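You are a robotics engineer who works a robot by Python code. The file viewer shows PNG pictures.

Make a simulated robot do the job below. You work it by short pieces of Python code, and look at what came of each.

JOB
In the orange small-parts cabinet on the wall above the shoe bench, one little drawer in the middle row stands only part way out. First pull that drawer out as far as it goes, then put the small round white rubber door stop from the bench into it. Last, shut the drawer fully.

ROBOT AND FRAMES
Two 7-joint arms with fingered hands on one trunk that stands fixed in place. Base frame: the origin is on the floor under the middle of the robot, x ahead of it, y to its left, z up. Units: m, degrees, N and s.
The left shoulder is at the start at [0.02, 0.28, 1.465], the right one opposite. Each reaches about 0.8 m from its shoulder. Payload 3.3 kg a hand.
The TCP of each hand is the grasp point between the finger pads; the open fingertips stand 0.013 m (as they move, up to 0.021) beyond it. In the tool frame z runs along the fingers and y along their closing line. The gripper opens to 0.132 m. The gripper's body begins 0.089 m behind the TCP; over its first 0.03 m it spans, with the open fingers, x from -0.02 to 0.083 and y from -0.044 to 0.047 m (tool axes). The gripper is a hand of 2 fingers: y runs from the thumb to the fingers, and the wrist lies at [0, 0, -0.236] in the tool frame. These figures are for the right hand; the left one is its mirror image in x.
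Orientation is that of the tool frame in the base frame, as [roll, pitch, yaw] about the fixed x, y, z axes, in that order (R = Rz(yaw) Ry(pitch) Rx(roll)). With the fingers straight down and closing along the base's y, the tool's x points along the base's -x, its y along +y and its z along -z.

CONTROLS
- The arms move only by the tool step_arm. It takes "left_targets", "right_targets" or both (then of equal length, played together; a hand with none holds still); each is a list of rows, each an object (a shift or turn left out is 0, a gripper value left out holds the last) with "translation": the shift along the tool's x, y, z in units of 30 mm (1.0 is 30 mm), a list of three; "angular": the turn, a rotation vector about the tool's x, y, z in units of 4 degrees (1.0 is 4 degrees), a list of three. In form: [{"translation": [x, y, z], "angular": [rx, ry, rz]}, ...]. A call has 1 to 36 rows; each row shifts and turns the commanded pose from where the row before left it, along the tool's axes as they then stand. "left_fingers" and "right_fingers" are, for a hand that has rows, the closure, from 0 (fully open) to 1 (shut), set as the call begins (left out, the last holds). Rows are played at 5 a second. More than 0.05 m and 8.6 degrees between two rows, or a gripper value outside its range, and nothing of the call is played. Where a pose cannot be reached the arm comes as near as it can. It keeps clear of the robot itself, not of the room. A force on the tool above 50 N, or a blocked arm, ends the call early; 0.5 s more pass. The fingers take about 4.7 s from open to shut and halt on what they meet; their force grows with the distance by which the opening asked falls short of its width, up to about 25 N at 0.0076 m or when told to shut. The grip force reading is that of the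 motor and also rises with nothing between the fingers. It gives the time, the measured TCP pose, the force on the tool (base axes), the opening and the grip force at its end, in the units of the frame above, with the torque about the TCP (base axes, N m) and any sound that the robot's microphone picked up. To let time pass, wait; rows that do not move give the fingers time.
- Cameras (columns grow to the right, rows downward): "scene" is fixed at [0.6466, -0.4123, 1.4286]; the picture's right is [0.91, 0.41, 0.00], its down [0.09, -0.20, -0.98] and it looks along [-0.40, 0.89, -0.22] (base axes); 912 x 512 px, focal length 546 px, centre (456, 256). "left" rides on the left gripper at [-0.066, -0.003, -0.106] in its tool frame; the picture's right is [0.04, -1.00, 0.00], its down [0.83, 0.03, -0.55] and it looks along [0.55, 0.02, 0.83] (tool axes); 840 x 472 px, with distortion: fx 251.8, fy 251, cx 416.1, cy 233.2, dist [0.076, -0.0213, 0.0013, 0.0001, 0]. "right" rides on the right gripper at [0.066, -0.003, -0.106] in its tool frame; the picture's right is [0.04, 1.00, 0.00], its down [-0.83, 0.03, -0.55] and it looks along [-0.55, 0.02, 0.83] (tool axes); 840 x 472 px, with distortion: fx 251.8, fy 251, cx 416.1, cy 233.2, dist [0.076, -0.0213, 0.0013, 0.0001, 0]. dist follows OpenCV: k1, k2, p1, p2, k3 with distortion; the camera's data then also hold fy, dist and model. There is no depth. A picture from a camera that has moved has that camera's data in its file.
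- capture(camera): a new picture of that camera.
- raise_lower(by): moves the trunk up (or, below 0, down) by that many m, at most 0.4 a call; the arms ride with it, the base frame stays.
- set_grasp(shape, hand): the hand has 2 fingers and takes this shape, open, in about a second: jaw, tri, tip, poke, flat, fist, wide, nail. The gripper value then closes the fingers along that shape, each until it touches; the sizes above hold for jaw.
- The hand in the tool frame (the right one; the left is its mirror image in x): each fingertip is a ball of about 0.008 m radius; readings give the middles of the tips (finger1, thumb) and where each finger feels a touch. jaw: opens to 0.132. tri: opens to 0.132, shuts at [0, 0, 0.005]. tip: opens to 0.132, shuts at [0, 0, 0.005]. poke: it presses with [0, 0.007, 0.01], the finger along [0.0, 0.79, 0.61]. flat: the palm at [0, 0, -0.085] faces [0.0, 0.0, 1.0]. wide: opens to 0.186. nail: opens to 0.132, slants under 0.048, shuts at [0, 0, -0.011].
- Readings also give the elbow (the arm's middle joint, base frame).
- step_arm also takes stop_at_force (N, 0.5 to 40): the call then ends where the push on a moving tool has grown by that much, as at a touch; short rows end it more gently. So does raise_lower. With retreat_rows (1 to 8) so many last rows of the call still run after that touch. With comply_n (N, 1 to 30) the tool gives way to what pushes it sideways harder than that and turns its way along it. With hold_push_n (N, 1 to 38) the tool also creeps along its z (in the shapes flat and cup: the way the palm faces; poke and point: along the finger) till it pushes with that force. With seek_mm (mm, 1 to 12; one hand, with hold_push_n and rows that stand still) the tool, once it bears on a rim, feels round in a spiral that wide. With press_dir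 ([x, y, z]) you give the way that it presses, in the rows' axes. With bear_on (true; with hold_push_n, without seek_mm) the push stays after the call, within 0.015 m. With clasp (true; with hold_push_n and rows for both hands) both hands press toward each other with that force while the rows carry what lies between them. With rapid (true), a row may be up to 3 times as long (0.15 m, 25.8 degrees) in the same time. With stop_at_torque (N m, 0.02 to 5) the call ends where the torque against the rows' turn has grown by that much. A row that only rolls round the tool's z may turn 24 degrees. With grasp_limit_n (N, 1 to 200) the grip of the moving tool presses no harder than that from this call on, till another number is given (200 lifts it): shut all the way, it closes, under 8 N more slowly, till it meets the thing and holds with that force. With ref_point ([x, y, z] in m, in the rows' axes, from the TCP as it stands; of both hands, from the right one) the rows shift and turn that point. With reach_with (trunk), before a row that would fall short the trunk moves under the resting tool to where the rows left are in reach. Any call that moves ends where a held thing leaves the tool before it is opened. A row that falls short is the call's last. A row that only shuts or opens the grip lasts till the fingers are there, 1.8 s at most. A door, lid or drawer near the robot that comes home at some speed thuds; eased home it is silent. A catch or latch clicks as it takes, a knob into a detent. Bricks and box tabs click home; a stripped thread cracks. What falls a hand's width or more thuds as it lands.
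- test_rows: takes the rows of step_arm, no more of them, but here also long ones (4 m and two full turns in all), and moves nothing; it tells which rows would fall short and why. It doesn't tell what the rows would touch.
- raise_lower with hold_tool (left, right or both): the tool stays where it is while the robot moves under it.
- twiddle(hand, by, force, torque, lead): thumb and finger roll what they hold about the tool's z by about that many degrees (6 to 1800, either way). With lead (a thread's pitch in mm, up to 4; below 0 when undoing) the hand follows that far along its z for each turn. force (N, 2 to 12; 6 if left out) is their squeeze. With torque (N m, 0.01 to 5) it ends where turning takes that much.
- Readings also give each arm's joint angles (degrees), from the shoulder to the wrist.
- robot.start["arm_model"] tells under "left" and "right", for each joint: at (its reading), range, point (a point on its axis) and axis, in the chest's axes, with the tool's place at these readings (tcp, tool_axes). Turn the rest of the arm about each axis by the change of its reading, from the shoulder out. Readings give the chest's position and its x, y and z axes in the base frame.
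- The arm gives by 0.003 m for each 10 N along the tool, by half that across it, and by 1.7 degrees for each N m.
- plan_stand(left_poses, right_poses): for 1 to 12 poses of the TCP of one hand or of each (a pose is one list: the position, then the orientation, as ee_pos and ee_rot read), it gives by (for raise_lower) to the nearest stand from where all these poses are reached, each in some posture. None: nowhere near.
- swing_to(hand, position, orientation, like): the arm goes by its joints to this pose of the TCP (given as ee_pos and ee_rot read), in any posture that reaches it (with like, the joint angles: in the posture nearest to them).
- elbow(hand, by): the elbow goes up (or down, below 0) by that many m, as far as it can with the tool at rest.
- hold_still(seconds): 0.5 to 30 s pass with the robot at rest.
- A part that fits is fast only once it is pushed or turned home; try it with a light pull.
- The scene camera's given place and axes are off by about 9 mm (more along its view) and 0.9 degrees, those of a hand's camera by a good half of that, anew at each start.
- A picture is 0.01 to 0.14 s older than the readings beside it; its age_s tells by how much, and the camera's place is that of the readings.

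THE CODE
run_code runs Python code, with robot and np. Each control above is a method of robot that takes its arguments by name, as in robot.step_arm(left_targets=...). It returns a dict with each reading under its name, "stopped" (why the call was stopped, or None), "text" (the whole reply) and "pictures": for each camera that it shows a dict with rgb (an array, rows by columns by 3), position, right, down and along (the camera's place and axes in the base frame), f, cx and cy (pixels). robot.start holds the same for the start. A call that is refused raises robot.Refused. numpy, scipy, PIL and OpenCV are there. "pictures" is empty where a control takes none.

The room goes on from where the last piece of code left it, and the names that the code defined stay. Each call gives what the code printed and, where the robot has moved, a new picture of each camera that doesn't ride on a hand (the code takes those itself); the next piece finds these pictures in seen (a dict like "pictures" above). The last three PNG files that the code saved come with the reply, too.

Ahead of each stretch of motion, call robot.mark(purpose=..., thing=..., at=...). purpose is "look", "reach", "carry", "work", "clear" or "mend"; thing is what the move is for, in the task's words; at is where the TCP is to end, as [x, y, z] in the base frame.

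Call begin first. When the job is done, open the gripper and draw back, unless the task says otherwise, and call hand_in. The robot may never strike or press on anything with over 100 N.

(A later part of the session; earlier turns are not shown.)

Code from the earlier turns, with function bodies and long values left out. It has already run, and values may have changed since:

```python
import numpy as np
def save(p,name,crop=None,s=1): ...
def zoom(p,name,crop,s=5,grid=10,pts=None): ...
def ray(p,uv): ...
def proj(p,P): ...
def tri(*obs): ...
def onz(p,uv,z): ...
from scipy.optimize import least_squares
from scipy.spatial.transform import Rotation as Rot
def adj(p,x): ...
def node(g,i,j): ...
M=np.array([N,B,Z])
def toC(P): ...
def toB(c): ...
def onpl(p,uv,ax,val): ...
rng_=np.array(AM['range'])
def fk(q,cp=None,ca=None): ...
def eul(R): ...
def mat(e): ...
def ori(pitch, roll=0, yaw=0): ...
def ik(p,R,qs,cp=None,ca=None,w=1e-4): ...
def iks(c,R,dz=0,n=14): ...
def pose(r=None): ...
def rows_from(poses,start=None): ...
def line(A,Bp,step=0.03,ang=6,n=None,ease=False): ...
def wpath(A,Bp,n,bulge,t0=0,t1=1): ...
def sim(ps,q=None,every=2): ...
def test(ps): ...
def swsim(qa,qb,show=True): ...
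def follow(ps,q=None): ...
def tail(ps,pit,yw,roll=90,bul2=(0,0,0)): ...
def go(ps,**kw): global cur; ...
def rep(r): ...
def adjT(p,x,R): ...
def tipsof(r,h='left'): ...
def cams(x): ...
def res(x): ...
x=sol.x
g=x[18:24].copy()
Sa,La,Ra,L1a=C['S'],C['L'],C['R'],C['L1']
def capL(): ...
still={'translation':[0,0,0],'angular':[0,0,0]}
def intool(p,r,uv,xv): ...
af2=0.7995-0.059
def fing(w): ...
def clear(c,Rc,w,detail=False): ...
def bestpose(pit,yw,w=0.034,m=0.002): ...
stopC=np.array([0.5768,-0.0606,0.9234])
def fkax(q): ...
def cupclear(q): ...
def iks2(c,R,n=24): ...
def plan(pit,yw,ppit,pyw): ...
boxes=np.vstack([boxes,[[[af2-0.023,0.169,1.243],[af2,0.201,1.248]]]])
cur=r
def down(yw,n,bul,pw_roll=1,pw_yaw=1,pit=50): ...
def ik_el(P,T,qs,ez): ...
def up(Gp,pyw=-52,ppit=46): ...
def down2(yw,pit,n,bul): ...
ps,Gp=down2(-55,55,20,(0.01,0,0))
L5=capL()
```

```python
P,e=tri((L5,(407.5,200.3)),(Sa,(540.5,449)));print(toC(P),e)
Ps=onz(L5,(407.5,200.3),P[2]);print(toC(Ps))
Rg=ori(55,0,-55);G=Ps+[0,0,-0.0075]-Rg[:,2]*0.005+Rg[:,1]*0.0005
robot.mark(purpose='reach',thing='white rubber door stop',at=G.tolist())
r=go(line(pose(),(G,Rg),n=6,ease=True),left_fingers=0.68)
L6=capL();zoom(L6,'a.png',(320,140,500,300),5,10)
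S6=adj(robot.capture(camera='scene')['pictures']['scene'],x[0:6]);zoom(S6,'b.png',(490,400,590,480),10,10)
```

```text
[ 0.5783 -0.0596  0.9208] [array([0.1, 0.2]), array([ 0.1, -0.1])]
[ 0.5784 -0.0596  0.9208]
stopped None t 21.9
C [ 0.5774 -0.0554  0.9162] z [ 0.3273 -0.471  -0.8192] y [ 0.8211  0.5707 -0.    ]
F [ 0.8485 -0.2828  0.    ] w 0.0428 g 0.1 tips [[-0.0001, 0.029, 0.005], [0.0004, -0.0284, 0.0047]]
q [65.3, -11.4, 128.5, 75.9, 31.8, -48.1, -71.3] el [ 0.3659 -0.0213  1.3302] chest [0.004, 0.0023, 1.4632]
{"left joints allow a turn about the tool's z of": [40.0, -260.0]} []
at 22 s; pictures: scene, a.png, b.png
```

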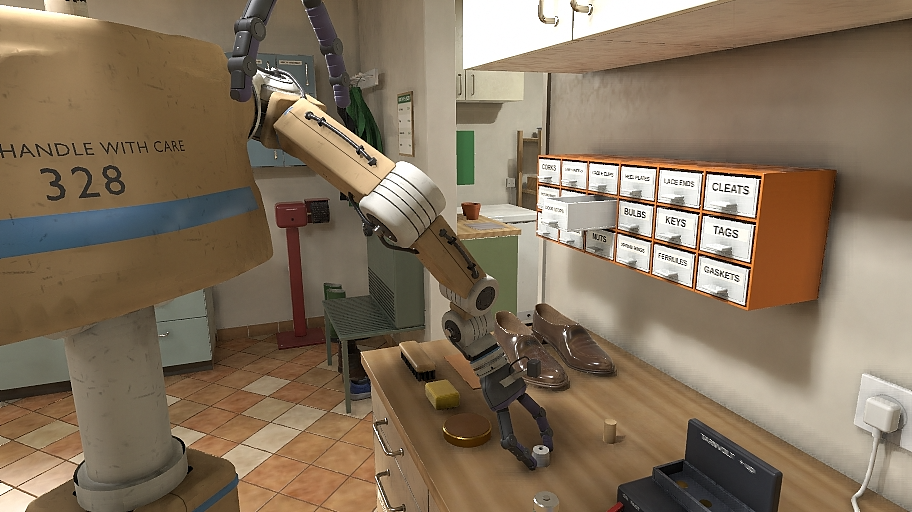

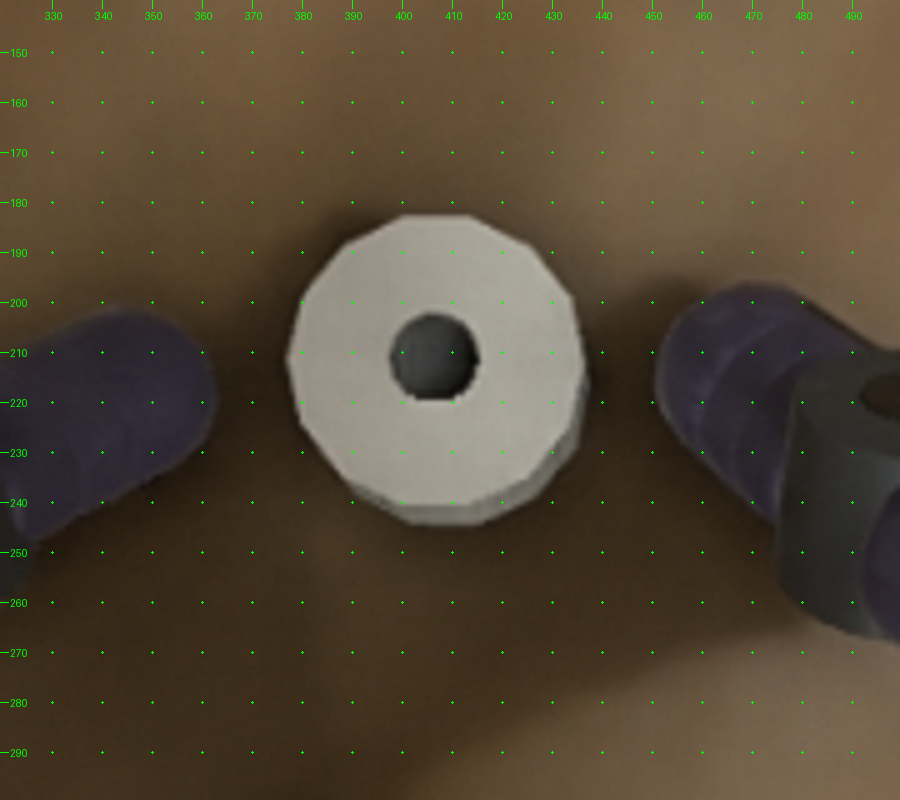

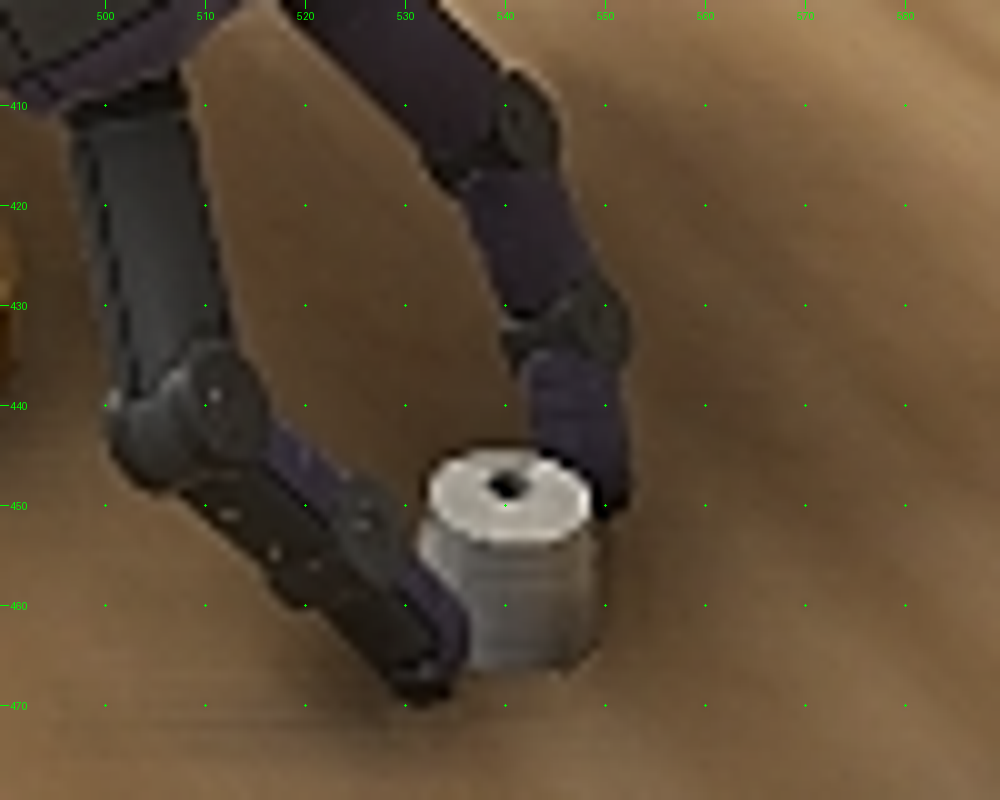

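```python
r=robot.step_arm(left_targets=[still],left_fingers=1.0,grasp_limit_n=9);cur=r;rep(r)
L7=capL();zoom(L7,'a.png',(220,140,600,320),3,20);r7=dict(cur)
```

```text
stopped None t 23.4
C [ 0.5775 -0.0554  0.9163] z [ 0.3273 -0.471  -0.8192] y [ 0.8211  0.5707 -0.    ]
F [-0.495  0.495  0.   ] w 0.0233 g 9.1 tips [[0.0003, 0.0202, 0.0049], [0.0001, -0.0193, 0.0053]]
q [65.3, -11.4, 128.5, 76.0, 31.7, -48.1, -71.3] el [ 0.3659 -0.0213  1.3302] chest [0.004, 0.0023, 1.4632]
{'left_mean force': [0.16, 0.0, -0.05], 'left_touch': [[0.0001, 0.0135, 0.0042], [-0.0002, -0.0143, 0.0049]], 'right_mean force': [-0.25, -0.06, 0.08], "left joints allow a turn about the tool's z of": [40.0, -260.0]} []
at 23 s; pictures: scene, a.png
```

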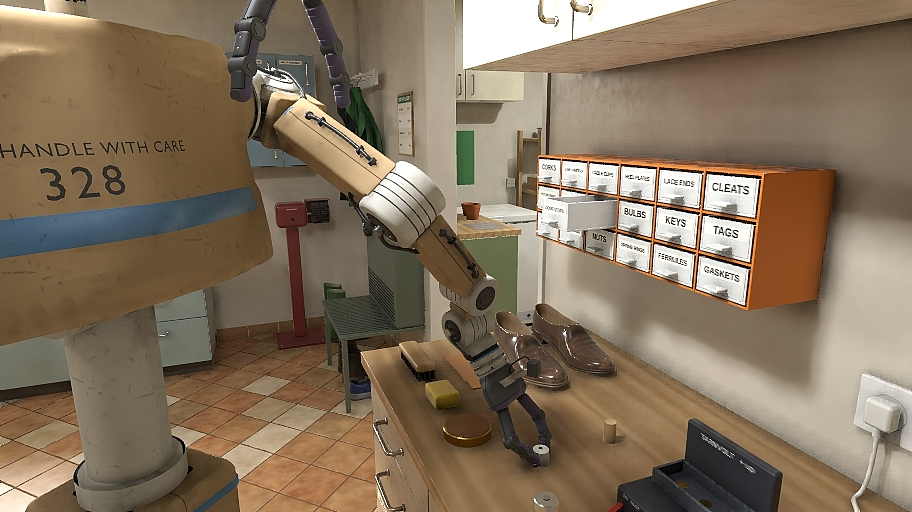

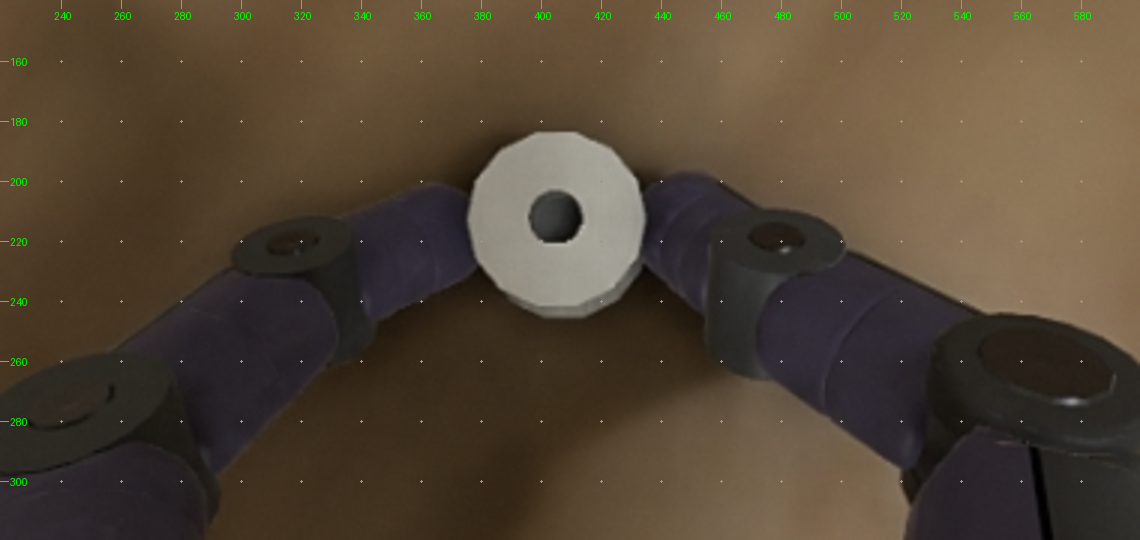

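```python
def bez(Pts,n,ease=0.5):
    Pts=np.array(Pts);u=np.linspace(0,1,400)[:,None]
    c=(1-u)**3*Pts[0]+3*u*(1-u)**2*Pts[1]+3*u*u*(1-u)*Pts[2]+u**3*Pts[3]
    s=np.r_[0,np.cumsum(np.linalg.norm(np.diff(c,axis=0),axis=1))];s/=s[-1]
    t=np.arange(1,n+1)/n;t=(1-ease)*t+ease*t*t*(3-2*t)
    return np.array([np.interp(t,s,c[:,k]) for k in range(3)]).T,t
c0=toC(pose()[0])
def carry(pit1=28,yw1=-52,pw=1,n=20,end=(0.73,0.135,1.325)):
    cs,t=bez([c0,c0+[0,0,0.18],(0.60,0.06,1.33),end],n)
    return[(toB(c),ori(55+(pit1-55)*u**pw,0,-55+(yw1+55)*u)) for c,u in zip(cs,t)]
best,Rc=bestpose(48,-52,0.032);print(best)
fin=[(toB((0.795,0.173,1.318)),ori(28,0,-52)),(toB(best),ori(48,0,-52))]
for pw in(1,0.7):
    ps=carry(pw=pw)+fin;print(pw,test(ps))
    for i,((P,T),qq) in enumerate(zip(ps,follow(ps))):
        if i%3==1 or i>16:
            J=fk(qq,cur['chest position'],cur['chest axes'])[2];print(i,np.round(toC(P),3),np.round(qq),np.round(toC(J[3]),2),round(cupclear(qq),3),round(clear(toC(P),M@T,0.024),3))
```

```text
[0.8077 0.1692 1.2654]
1 every row is in reach
1 [ 0.578 -0.054  0.95 ] [ 68. -13. 126.  83.  38. -52. -74.] [ 0.37 -0.03  1.34] 0.307 0.201
4 [ 0.58  -0.044  1.021] [ 72. -16. 115.  97.  61. -61. -88.] [ 0.36 -0.05  1.36] 0.273 0.181
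7 [ 0.589 -0.021  1.108] [  92.    2.  128.  111.   83.  -49. -133.] [0.44 0.   1.46] 0.185 0.169
10 [0.607 0.015 1.196] [ 113.   19.  129.  122.   83.  -32. -153.] [0.47 0.08 1.55] 0.13 0.123
13 [0.639 0.06  1.271] [ 128.   26.  118.  120.   83.  -18. -153.] [0.46 0.15 1.61] 0.11 0.077
16 [0.686 0.105 1.316] [ 135.   34.  112.  106.   83.  -10. -145.] [0.46 0.19 1.62] 0.069 0.042
17 [0.702 0.117 1.322] [ 136.   37.  112.  100.   83.   -9. -141.] [0.46 0.21 1.61] 0.058 0.032
18 [0.717 0.127 1.325] [ 136.   40.  113.   94.   82.   -8. -138.] [0.46 0.22 1.61] 0.049 0.028
19 [0.73  0.135 1.325] [ 136.   42.  114.   89.   81.   -7. -136.] [0.47 0.23 1.6 ] 0.044 0.028
20 [0.795 0.173 1.318] [ 133.   58.  126.   57.   73.    5. -121.] [0.47 0.29 1.54] 0.028 0.001
21 [0.808 0.169 1.265] [ 122.   55.  137.   43.   63.   24. -110.] [0.49 0.26 1.53] 0.009 0.003
0.7 every row is in reach
1 [ 0.578 -0.054  0.95 ] [ 68. -13. 127.  83.  36. -55. -74.] [ 0.37 -0.03  1.34] 0.311 0.205
4 [ 0.58  -0.044  1.021] [ 68. -17. 112.  97.  60. -68. -85.] [ 0.35 -0.04  1.35] 0.287 0.185
7 [ 0.589 -0.021  1.108] [  94.    9.  135.  111.   83.  -49. -143.] [0.46 0.03 1.46] 0.168 0.172
10 [0.607 0.015 1.196] [ 114.   24.  133.  122.   83.  -32. -159.] [0.48 0.11 1.55] 0.124 0.123
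13 [0.639 0.06  1.271] [ 129.   29.  120.  120.   83.  -18. -156.] [0.47 0.16 1.61] 0.119 0.078
16 [0.686 0.105 1.316] [ 136.   34.  113.  106.   83.  -10. -146.] [0.46 0.2  1.62] 0.073 0.042
17 [0.702 0.117 1.322] [ 136.   37.  112.  100.   83.   -9. -142.] [0.46 0.21 1.61] 0.06 0.032
18 [0.717 0.127 1.325] [ 137.   40.  113.   94.   82.   -8. -139.] [0.46 0.22 1.61] 0.05 0.028
19 [0.73  0.135 1.325] [ 136.   42.  114.   89.   81.   -7. -136.] [0.47 0.23 1.6 ] 0.044 0.028
20 [0.795 0.173 1.318] [ 133.   58.  126.   57.   73.    5. -121.] [0.47 0.29 1.54] 0.028 0.001
21 [0.808 0.169 1.265] [ 122.   55.  137.   43.   62.   24. -110.] [0.49 0.26 1.53] 0.009 0.003
at 23 s; pictures: scene
```

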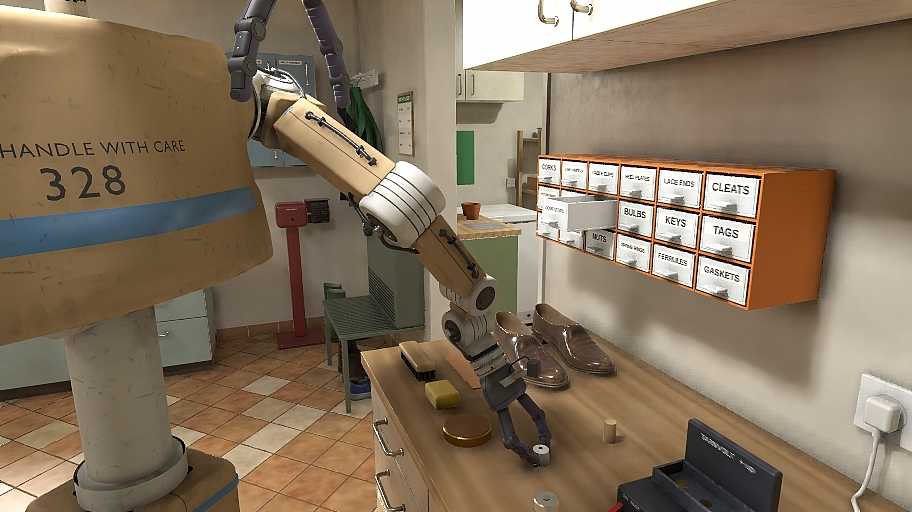

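```python
for pit,yw in[(40,0),(45,-25),(45,-35),(40,-45),(45,-45),(50,-45),(40,-52),(45,-52)]:
    best,Rc=bestpose(pit,yw,0.032,0.004)
    ps=carry(30,yw)+[(toB((best[0]-0.02,best[1],1.318)),ori(30,0,yw)),(toB(best),ori(pit,0,yw))]
    qs=follow(ps);J=fk(qs[-1],cur['chest position'],cur['chest axes'])[2]
    print(pit,yw,best,'drop',round(best[2]+Rc[2,2]*0.005-1.236-0.014,4),np.round(qs[-1]),np.round(toC(J[3]),2),np.round(toC(J[4]),2),[round(cupclear(q),3) for q in qs[-3:]])
zoom(S6,'a.png',(330,130,580,480),3,20,[proj(Sa,t) for t in fk(cur['left_joint angles'],cur['chest position'],cur['chest axes'])[2]])
```

```text
40 0 [0.805  0.1852 1.2856] drop 0.0323 [107.   7. 103.  94.  46. -26. -53.] [0.45 0.03 1.54] [0.59 0.17 1.5 ] [np.float64(0.097), np.float64(0.05), np.float64(0.022)]
45 -25 [0.805  0.1798 1.2815] drop 0.0279 [117.  27. 107.  78.  63. -15. -88.] [0.48 0.14 1.57] [0.62 0.26 1.51] [np.float64(0.066), np.float64(0.026), np.float64(-0.012)]
45 -35 [0.805  0.1762 1.2782] drop 0.0246 [121.  36. 113.  70.  65.  -7. -99.] [0.49 0.18 1.57] [0.63 0.3  1.5 ] [np.float64(0.057), np.float64(0.021), np.float64(-0.01)]
40 -45 [0.8007 0.1735 1.2777] drop 0.0245 [ 124.   47.  120.   62.   68.   -1. -111.] [0.49 0.23 1.56] [0.63 0.34 1.48] [np.float64(0.045), np.float64(0.019), np.float64(0.011)]
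45 -45 [0.805  0.1733 1.2746] drop 0.0211 [ 123.   46.  121.   57.   66.    5. -106.] [0.49 0.23 1.55] [0.65 0.33 1.49] [np.float64(0.045), np.float64(0.017), np.float64(-0.002)]
50 -45 [0.8005 0.173  1.2713] drop 0.0175 [ 123.   44.  121.   55.   65.   10. -103.] [0.49 0.22 1.56] [0.65 0.32 1.5 ] [np.float64(0.045), np.float64(0.019), np.float64(-0.013)]
40 -52 [0.805  0.1716 1.2755] drop 0.0223 [ 123.   56.  132.   48.   68.   13. -113.] [0.48 0.27 1.53] [0.65 0.36 1.46] [np.float64(0.035), np.float64(0.019), np.float64(0.021)]
45 -52 [0.8054 0.1714 1.2719] drop 0.0183 [ 123.   55.  133.   45.   66.   18. -110.] [0.49 0.26 1.53] [0.66 0.35 1.47] [np.float64(0.035), np.float64(0.019), np.float64(0.009)]
at 23 s; pictures: a.png
```

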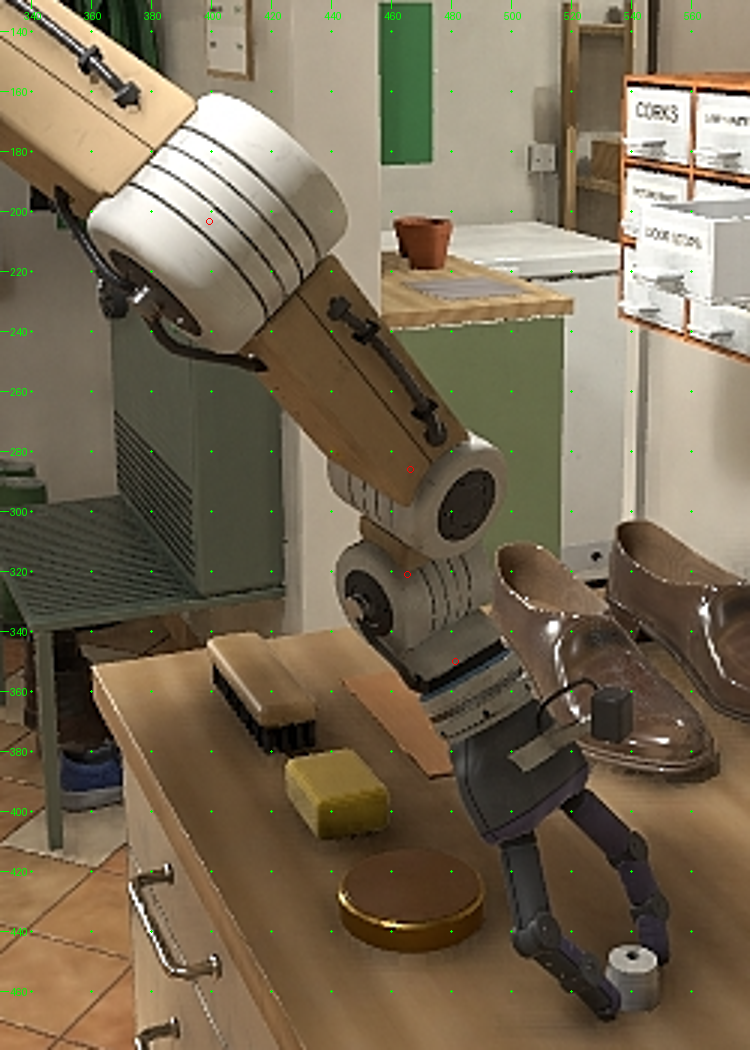

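```python
ps=carry(28,-52,1,22,(0.74,0.145,1.325));tt=test(ps);print(tt,min(clear(toC(P),M@T,0.024) for P,T in ps))
if tt.startswith('every'):
    robot.mark(purpose='carry',thing='white rubber door stop into the drawer',at=toB((0.805,0.171,1.268)).tolist())
    r=go(ps)
    L8=capL();r8=dict(cur);save(L8,'L8.png',None,1.5)
    S8=adj(robot.capture(camera='scene')['pictures']['scene'],x[0:6]);zoom(S8,'b.png',(400,0,680,260),4,20)
```

```text
every row is in reach 0.02664322218587116
stopped None t 28.4
C [0.7403 0.1418 1.3256] z [ 0.5414 -0.6965 -0.471 ] y [ 0.7887  0.6148 -0.0025]
F [-0.2828 -0.      0.1   ] w 0.0233 g 9.0 tips [[0.0003, 0.0202, 0.0049], [0.0001, -0.0193, 0.0053]]
q [146.9, 46.5, 117.8, 89.2, 70.0, 1.5, -139.2] el [0.4522 0.2662 1.6135] chest [0.0028, 0.0041, 1.4638]
{'left_touch': [[0.0002, 0.0144, 0.0047], [-0.0002, -0.0135, 0.0047]], "left joints allow a turn about the tool's z of": [40.0, -320.0]} []
at 28 s; pictures: scene, L8.png, b.png
```

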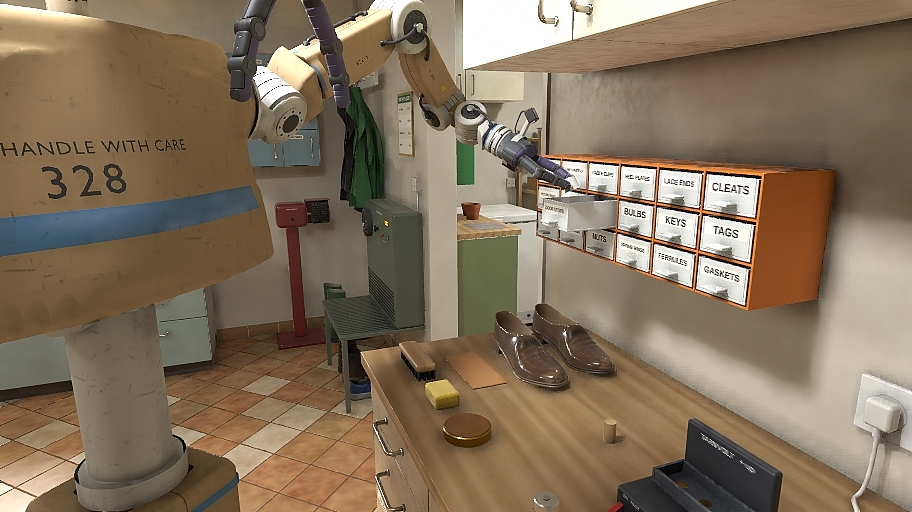

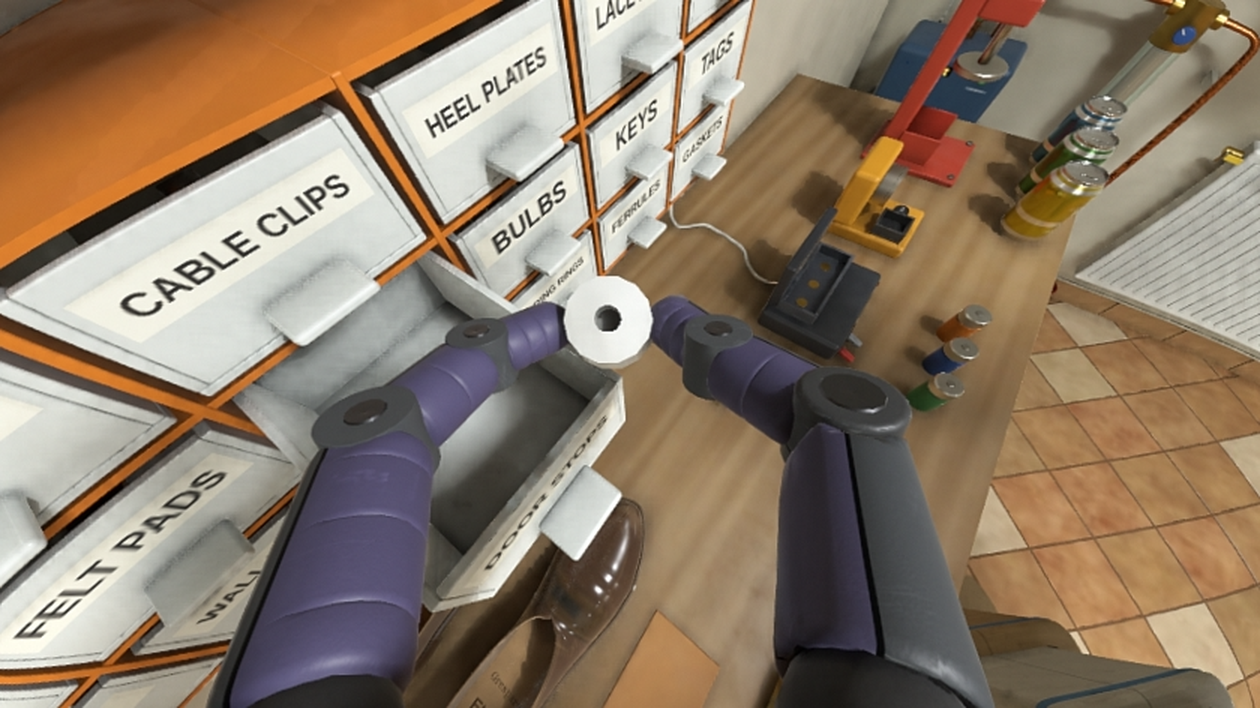

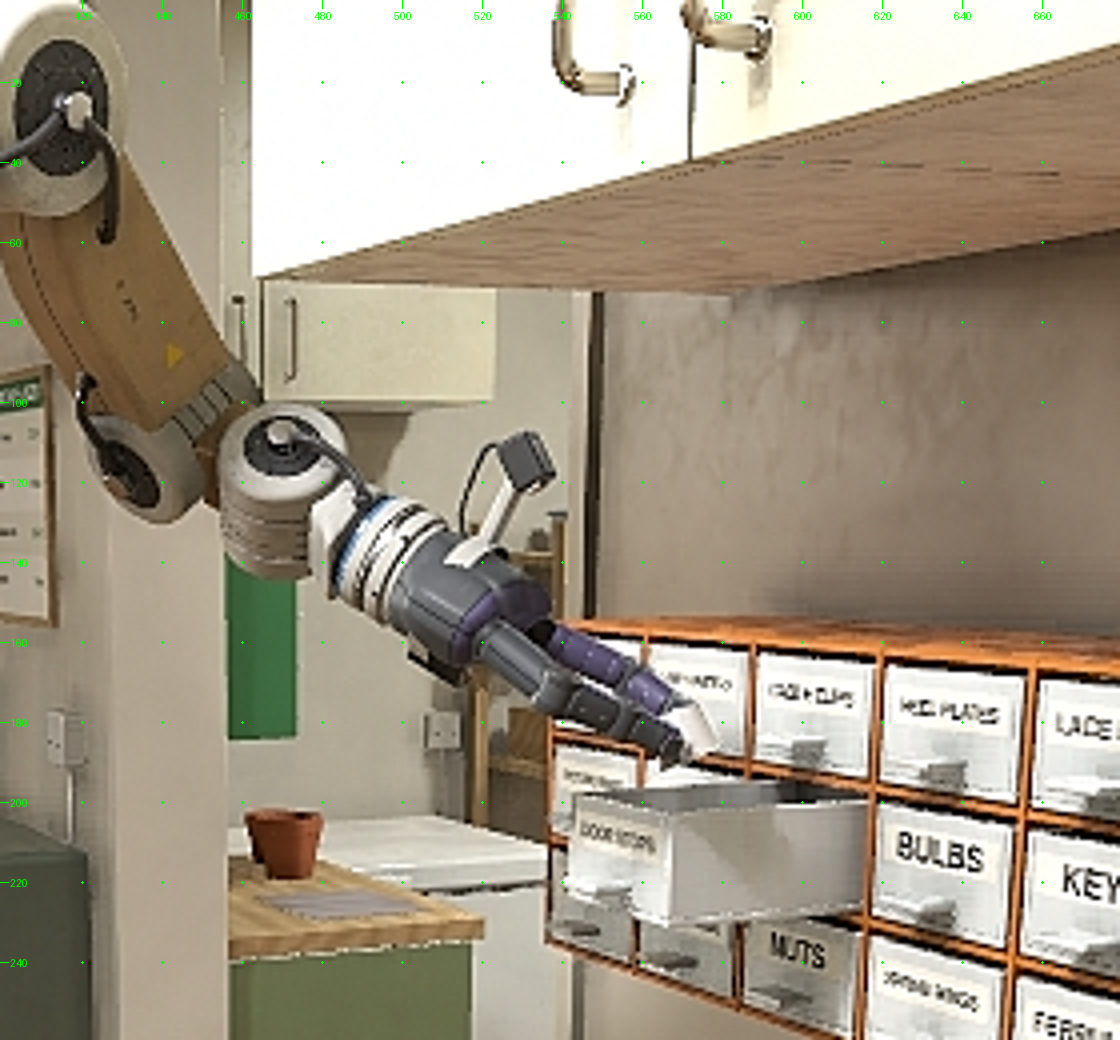

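```python
pts=[(af2,0.1374,1.2863),(af2,0.2327,1.2863),(af2+.004,0.1413,1.2863),(af2+.004,0.229,1.2863),(af2+.004,0.1413,1.236),(af2+.004,0.229,1.236),(0.85,0.1413,1.2863),(0.85,0.229,1.2863),(0.823,0.169,1.314),(0.823,0.201,1.314)]
zoom(L8,'a.png',(100,120,460,430),3.5,20,[proj(L8,toB(c)) for c in pts]+[proj(L8,node(g,i,1)) for i in(2,3)])
for uv,z in[((415,251),1.2863),((288,408),1.2863),((253,189),1.3125),((202,231),1.3125),((290,157),1.2929),((134,276),1.2929)]: print(onpl(L8,uv,2,z))
# stop outline in tool frame
Rg7=pose(r7)[1];p7=pose(r7)[0];cen=p7+Rg7[:,2]*0.005
ang=np.linspace(0,2*np.pi,16,endpoint=False)
SP=np.array([Rg7.T@(cen+[rr*np.cos(a),rr*np.sin(a),h]-p7) for rr,h in((0.0155,-0.014),(0.014,0.009)) for a in ang])
def sclear(c,Rc):
    P=c+SP@Rc.T;d=np.maximum(boxes[None,:,0]-P[:,None],P[:,None]-boxes[None,:,1])
    return(np.linalg.norm(np.maximum(d,0),axis=2)+np.minimum(d.max(2),0)).min(0)
c0=toC(pose()[0])
for pit,m in[(46,0.0035),(50,0.003)]:
    best,Rc=bestpose(pit,-52,0.032,m);print(pit,best,clear(best,Rc,0.032,True),sclear(best,Rc))
    cs,t=bez([c0,c0+[0.03,0.028,0],(0.789,0.176,1.305),best],12)
    ps=[(toB(c),ori(28+(pit-28)*np.clip((c0[2]-c[2])/(c0[2]-best[2]),0,1),0,-52)) for c in cs]
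    print(test(ps))
    for (P,T),qq in zip(ps,follow(ps)):
        print(np.round(toC(P),3),np.round(qq),round(cupclear(qq),3),round(clear(toC(P),M@T,0.024),4),round(clear(toC(P),M@T,0.032),4),clear(toC(P),M@T,0.032,True).argmin(),round(sclear(toC(P),M@T).min(),4))
```

```text
[0.7392 0.1374 1.2863]
[0.7397 0.234  1.2863]
[0.8302 0.1689 1.3125]
[0.828  0.2012 1.3125]
[0.8558 0.1321 1.2929]
[0.8537 0.2408 1.2929]
46 [0.806  0.1708 1.2701] [0.0035 0.0035 0.0035 0.008  0.0103 0.0704 0.0328 0.0542 0.022  0.0373] [0.0489 0.0097 0.0459 0.0273 0.0322 0.069  0.0987 0.2825 0.0143 0.0538]
every row is in reach
[0.744 0.145 1.325] [ 146.   48.  119.   86.   69.    2. -138.] 0.045 0.0303 0.0314 1 0.0174
[0.749 0.15  1.325] [ 146.   49.  120.   84.   69.    3. -137.] 0.042 0.0282 0.029 0 0.0169
[0.756 0.155 1.324] [ 146.   50.  120.   81.   68.    5. -135.] 0.039 0.0264 0.0264 0 0.017
[0.763 0.16  1.321] [ 145.   52.  121.   77.   68.    6. -133.] 0.034 0.0239 0.0237 1 0.0177
[0.771 0.165 1.317] [ 144.   53.  123.   73.   66.    9. -131.] 0.029 0.0205 0.02 1 0.0164
[0.778 0.169 1.311] [ 142.   54.  125.   69.   65.   11. -129.] 0.024 0.0163 0.0148 4 0.0131
[0.785 0.171 1.304] [ 140.   54.  127.   65.   63.   14. -127.] 0.02 0.0116 0.0088 4 0.0096
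[0.791 0.172 1.296] [ 137.   55.  130.   62.   61.   16. -125.] 0.016 0.0059 0.0037 4 0.0096
[0.796 0.172 1.288] [ 135.   55.  132.   59.   60.   19. -123.] 0.014 0.0035 0.0027 4 0.0102
[0.801 0.172 1.281] [ 133.   55.  135.   56.   58.   22. -121.] 0.013 0.0047 0.0046 1 0.0102
[0.804 0.171 1.275] [ 130.   55.  137.   53.   57.   24. -120.] 0.013 0.0058 0.0041 1 0.01
[0.806 0.171 1.27 ] [ 129.   55.  139.   51.   56.   26. -119.] 0.013 0.004 0.0035 1 0.0097
50 [0.8095 0.1701 1.2658] [0.0047 0.003  0.003  0.0031 0.0106 0.0712 0.0344 0.0474 0.0175 0.0376] [0.0523 0.0099 0.0469 0.0272 0.0374 0.07   0.1006 0.2879 0.0107 0.0564]
every row is in reach
[0.744 0.146 1.325] [ 146.   48.  119.   86.   69.    2. -138.] 0.045 0.0302 0.0315 1 0.0174
[0.75  0.15  1.325] [ 146.   49.  120.   83.   69.    3. -137.] 0.042 0.028 0.0287 0 0.0169
[0.756 0.156 1.323] [ 145.   50.  120.   80.   68.    5. -135.] 0.038 0.0261 0.0261 0 0.017
[0.764 0.161 1.32 ] [ 145.   52.  121.   76.   67.    7. -133.] 0.033 0.0233 0.0231 1 0.018
[0.772 0.166 1.316] [ 143.   53.  123.   72.   66.    9. -130.] 0.026 0.0195 0.0189 1 0.0158
[0.78  0.169 1.309] [ 141.   53.  125.   68.   64.   12. -128.] 0.02 0.0149 0.0132 4 0.0117
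[0.787 0.171 1.301] [ 139.   54.  128.   64.   62.   15. -125.] 0.014 0.0095 0.0068 4 0.0088
[0.794 0.172 1.293] [ 136.   54.  131.   60.   60.   19. -123.] 0.009 0.0037 0.0022 4 0.0098
[0.799 0.172 1.284] [ 133.   54.  134.   56.   58.   22. -121.] 0.007 0.0026 0.0025 4 0.0103
[0.803 0.171 1.277] [ 131.   55.  137.   52.   56.   25. -119.] 0.007 0.0049 0.0042 1 0.0104
[0.807 0.171 1.271] [ 128.   55.  140.   49.   55.   29. -118.] 0.007 0.0059 0.0036 1 0.0101
[0.809 0.17  1.266] [ 126.   55.  142.   46.   54.   31. -117.] 0.007 0.0036 0.003 1 0.0099
at 28 s; pictures: scene, a.png
```

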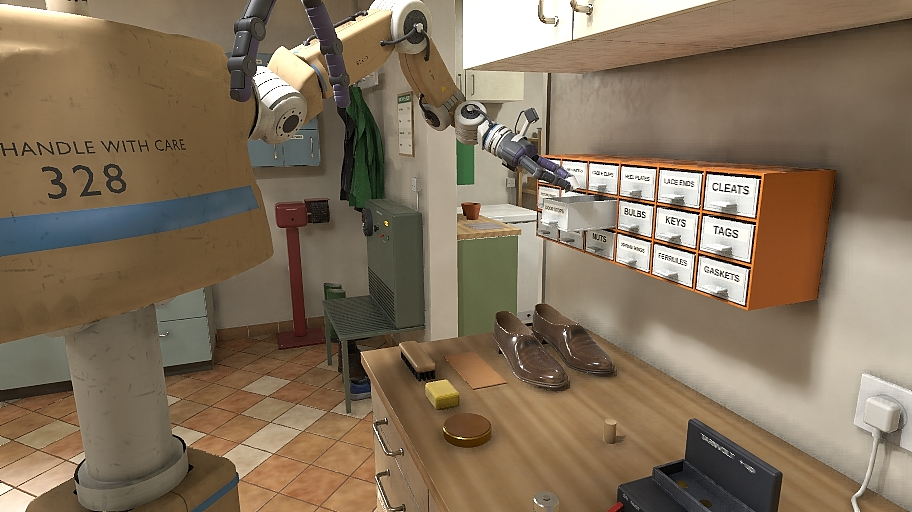

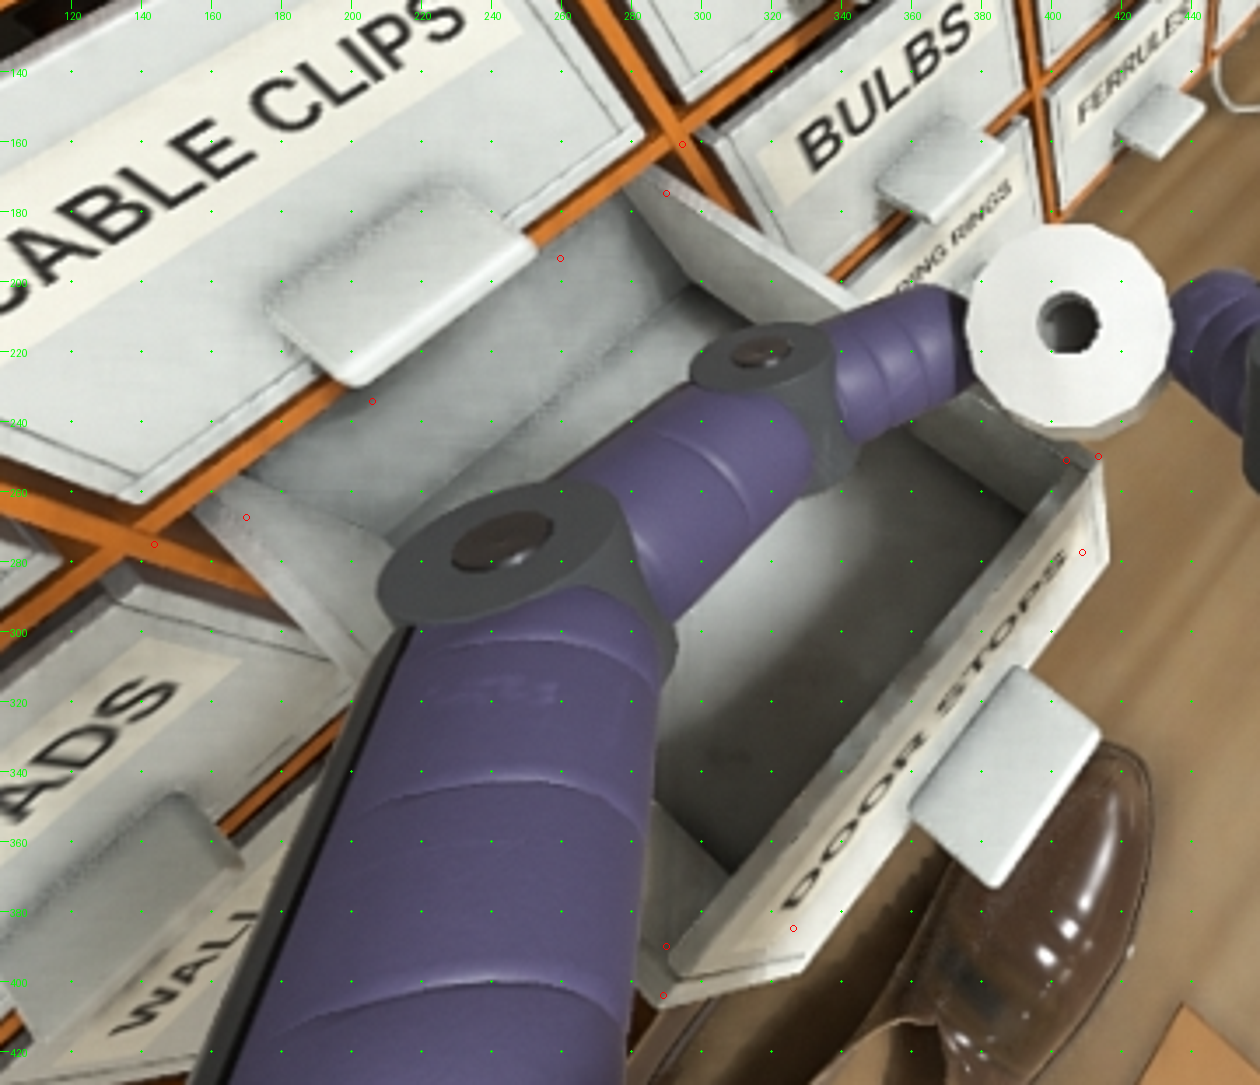

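```python
boxes[4:7,0,0]=0.827;boxes[3,0,0]=0.848
pit=48;best=np.array([0.8085,0.1702,1.2665]);print(clear(best,M@ori(pit,0,-52),0.032,True))
cs,t=bez([c0,c0+[0.03,0.028,0],(0.789,0.176,1.303),best],14)
ps_in=[(toB(c),ori(28+(pit-28)*np.clip((c0[2]-c[2])/(c0[2]-best[2]),0,1),0,-52)) for c in cs]
robot.mark(purpose='carry',thing='white rubber door stop into the drawer',at=toB(best).tolist())
r=go(ps_in,stop_at_force=4)
L9=capL();r9=dict(cur);save(L9,'L9.png',None,1.5)
S9=adj(robot.capture(camera='scene')['pictures']['scene'],x[0:6]);zoom(S9,'b.png',(400,0,680,260),4,20)
```

```text
[0.0034 0.003  0.0022 0.0078 0.0114 0.0728 0.0346 0.0521 0.0183 0.0368]
stopped None t 33.7
C [0.8089 0.1717 1.2652] z [ 0.4115 -0.5276 -0.7431] y [ 0.7877  0.6161 -0.0013]
F [-0.7778  0.0707 -0.1   ] w 0.0233 g 9.7 tips [[0.0003, 0.0202, 0.0049], [0.0001, -0.0193, 0.0053]]
q [127.6, 54.0, 137.0, 50.1, 57.1, 26.0, -116.8] el [0.483  0.2633 1.5438] chest [0.0039, 0.0055, 1.4648]
{'left_touch': [[-0.0005, 0.0143, 0.0049], [0.0002, -0.0142, 0.0046]], "left joints allow a turn about the tool's z of": [100.0, -300.0]} []
at 34 s; pictures: scene, L9.png, b.png
```

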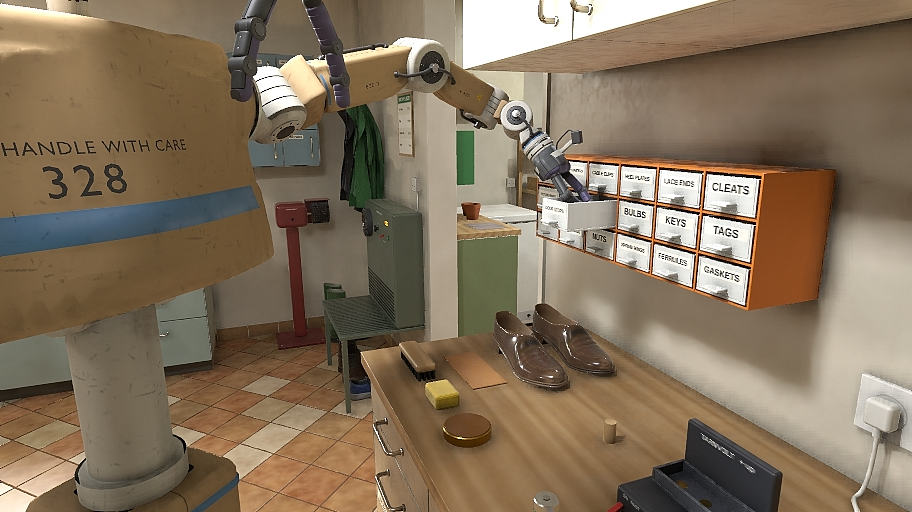

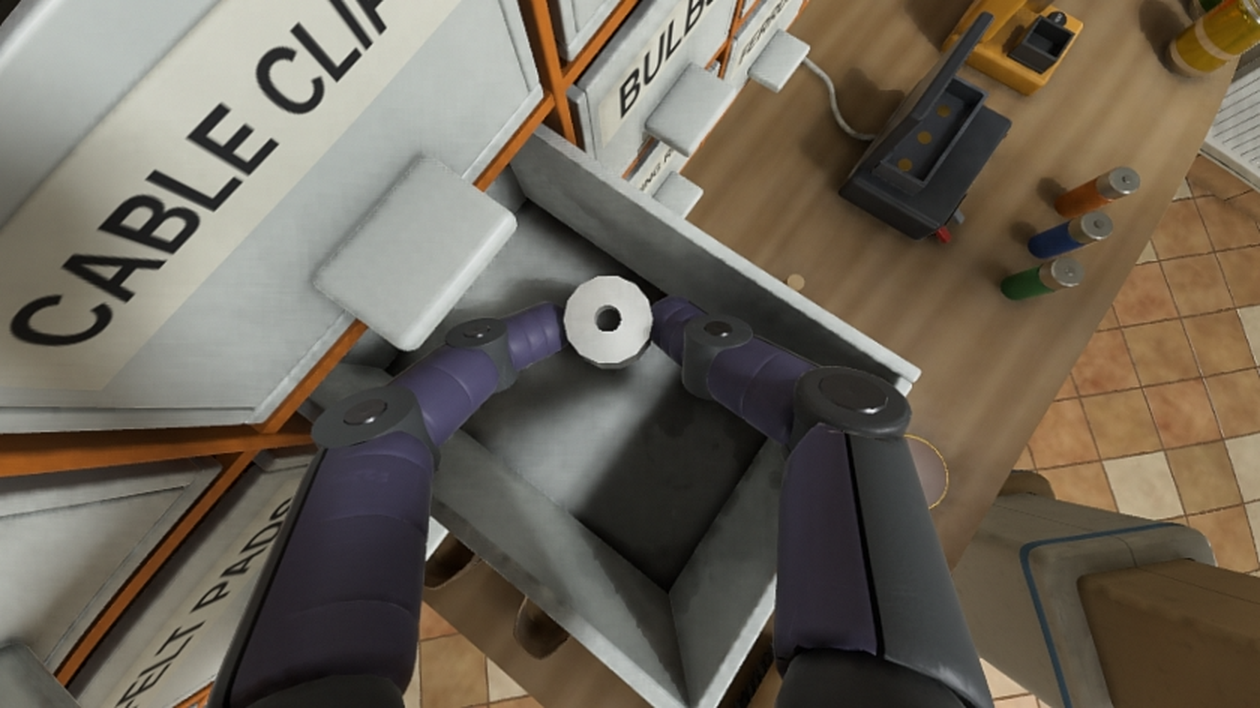

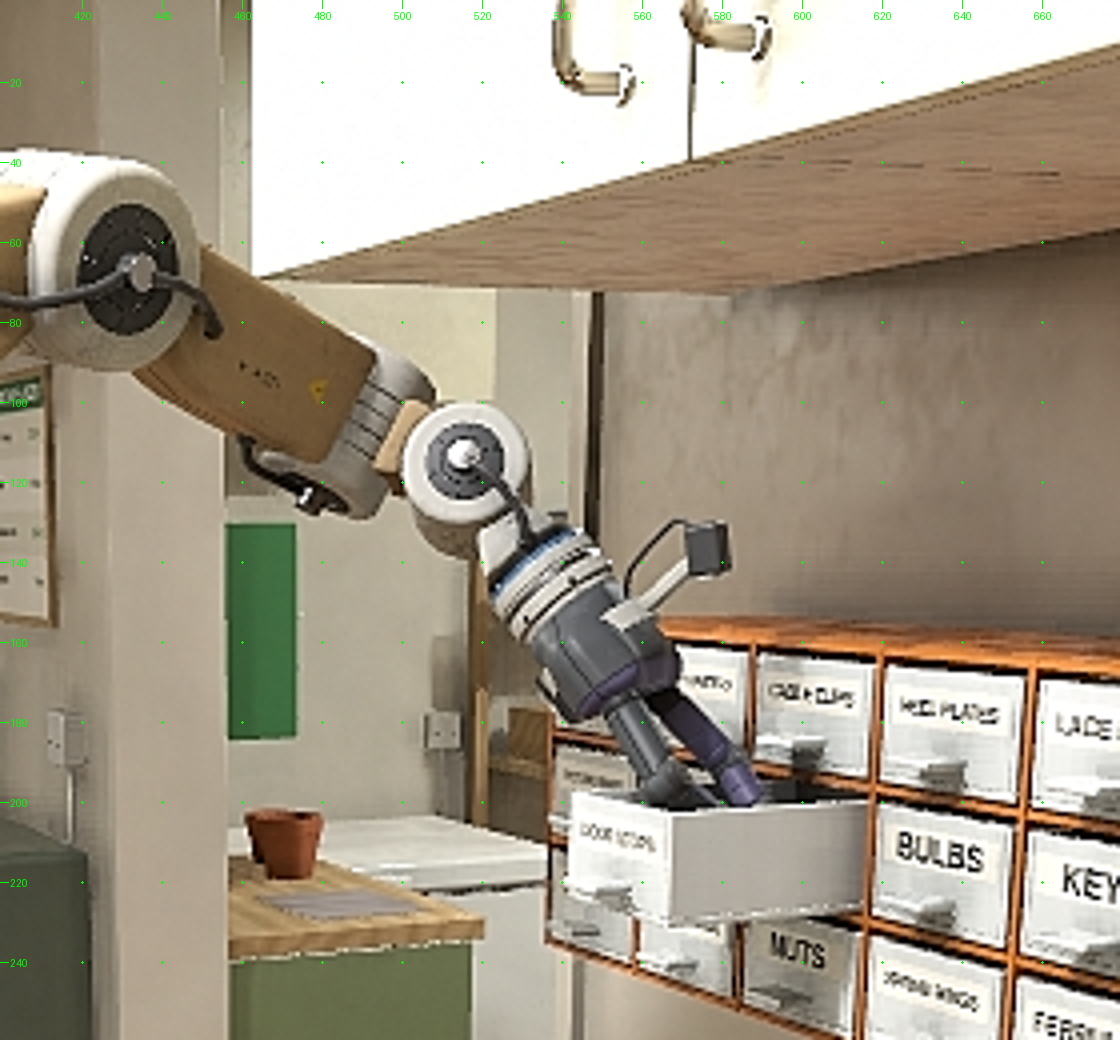

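```python
robot.mark(purpose='clear',thing='white rubber door stop in the drawer',at=toB((0.76,0.175,1.318)).tolist())
r=robot.step_arm(left_targets=[still],left_fingers=0.755);cur=r;rep(r)
L10=capL();save(L10,'L10.png',None,1.5)
```

```text
stopped None t 34.7
C [0.8089 0.1712 1.2654] z [ 0.4115 -0.5276 -0.7431] y [ 0.7877  0.6161 -0.0013]
F [ 0.4243 -0.      0.8   ] w 0.0315 g 0.1 tips [[-0.0002, 0.0244, 0.0045], [-0.0002, -0.0251, 0.0052]]
q [127.6, 53.9, 137.0, 50.1, 57.1, 25.9, -116.8] el [0.483  0.2633 1.5438] chest [0.0039, 0.0055, 1.4648]
{'left_mean force': [0.17, -0.04, -0.25], 'right_mean force': [-0.06, -0.31, -0.14], "left joints allow a turn about the tool's z of": [100.0, -300.0]} []
at 35 s; pictures: scene, L10.png
```

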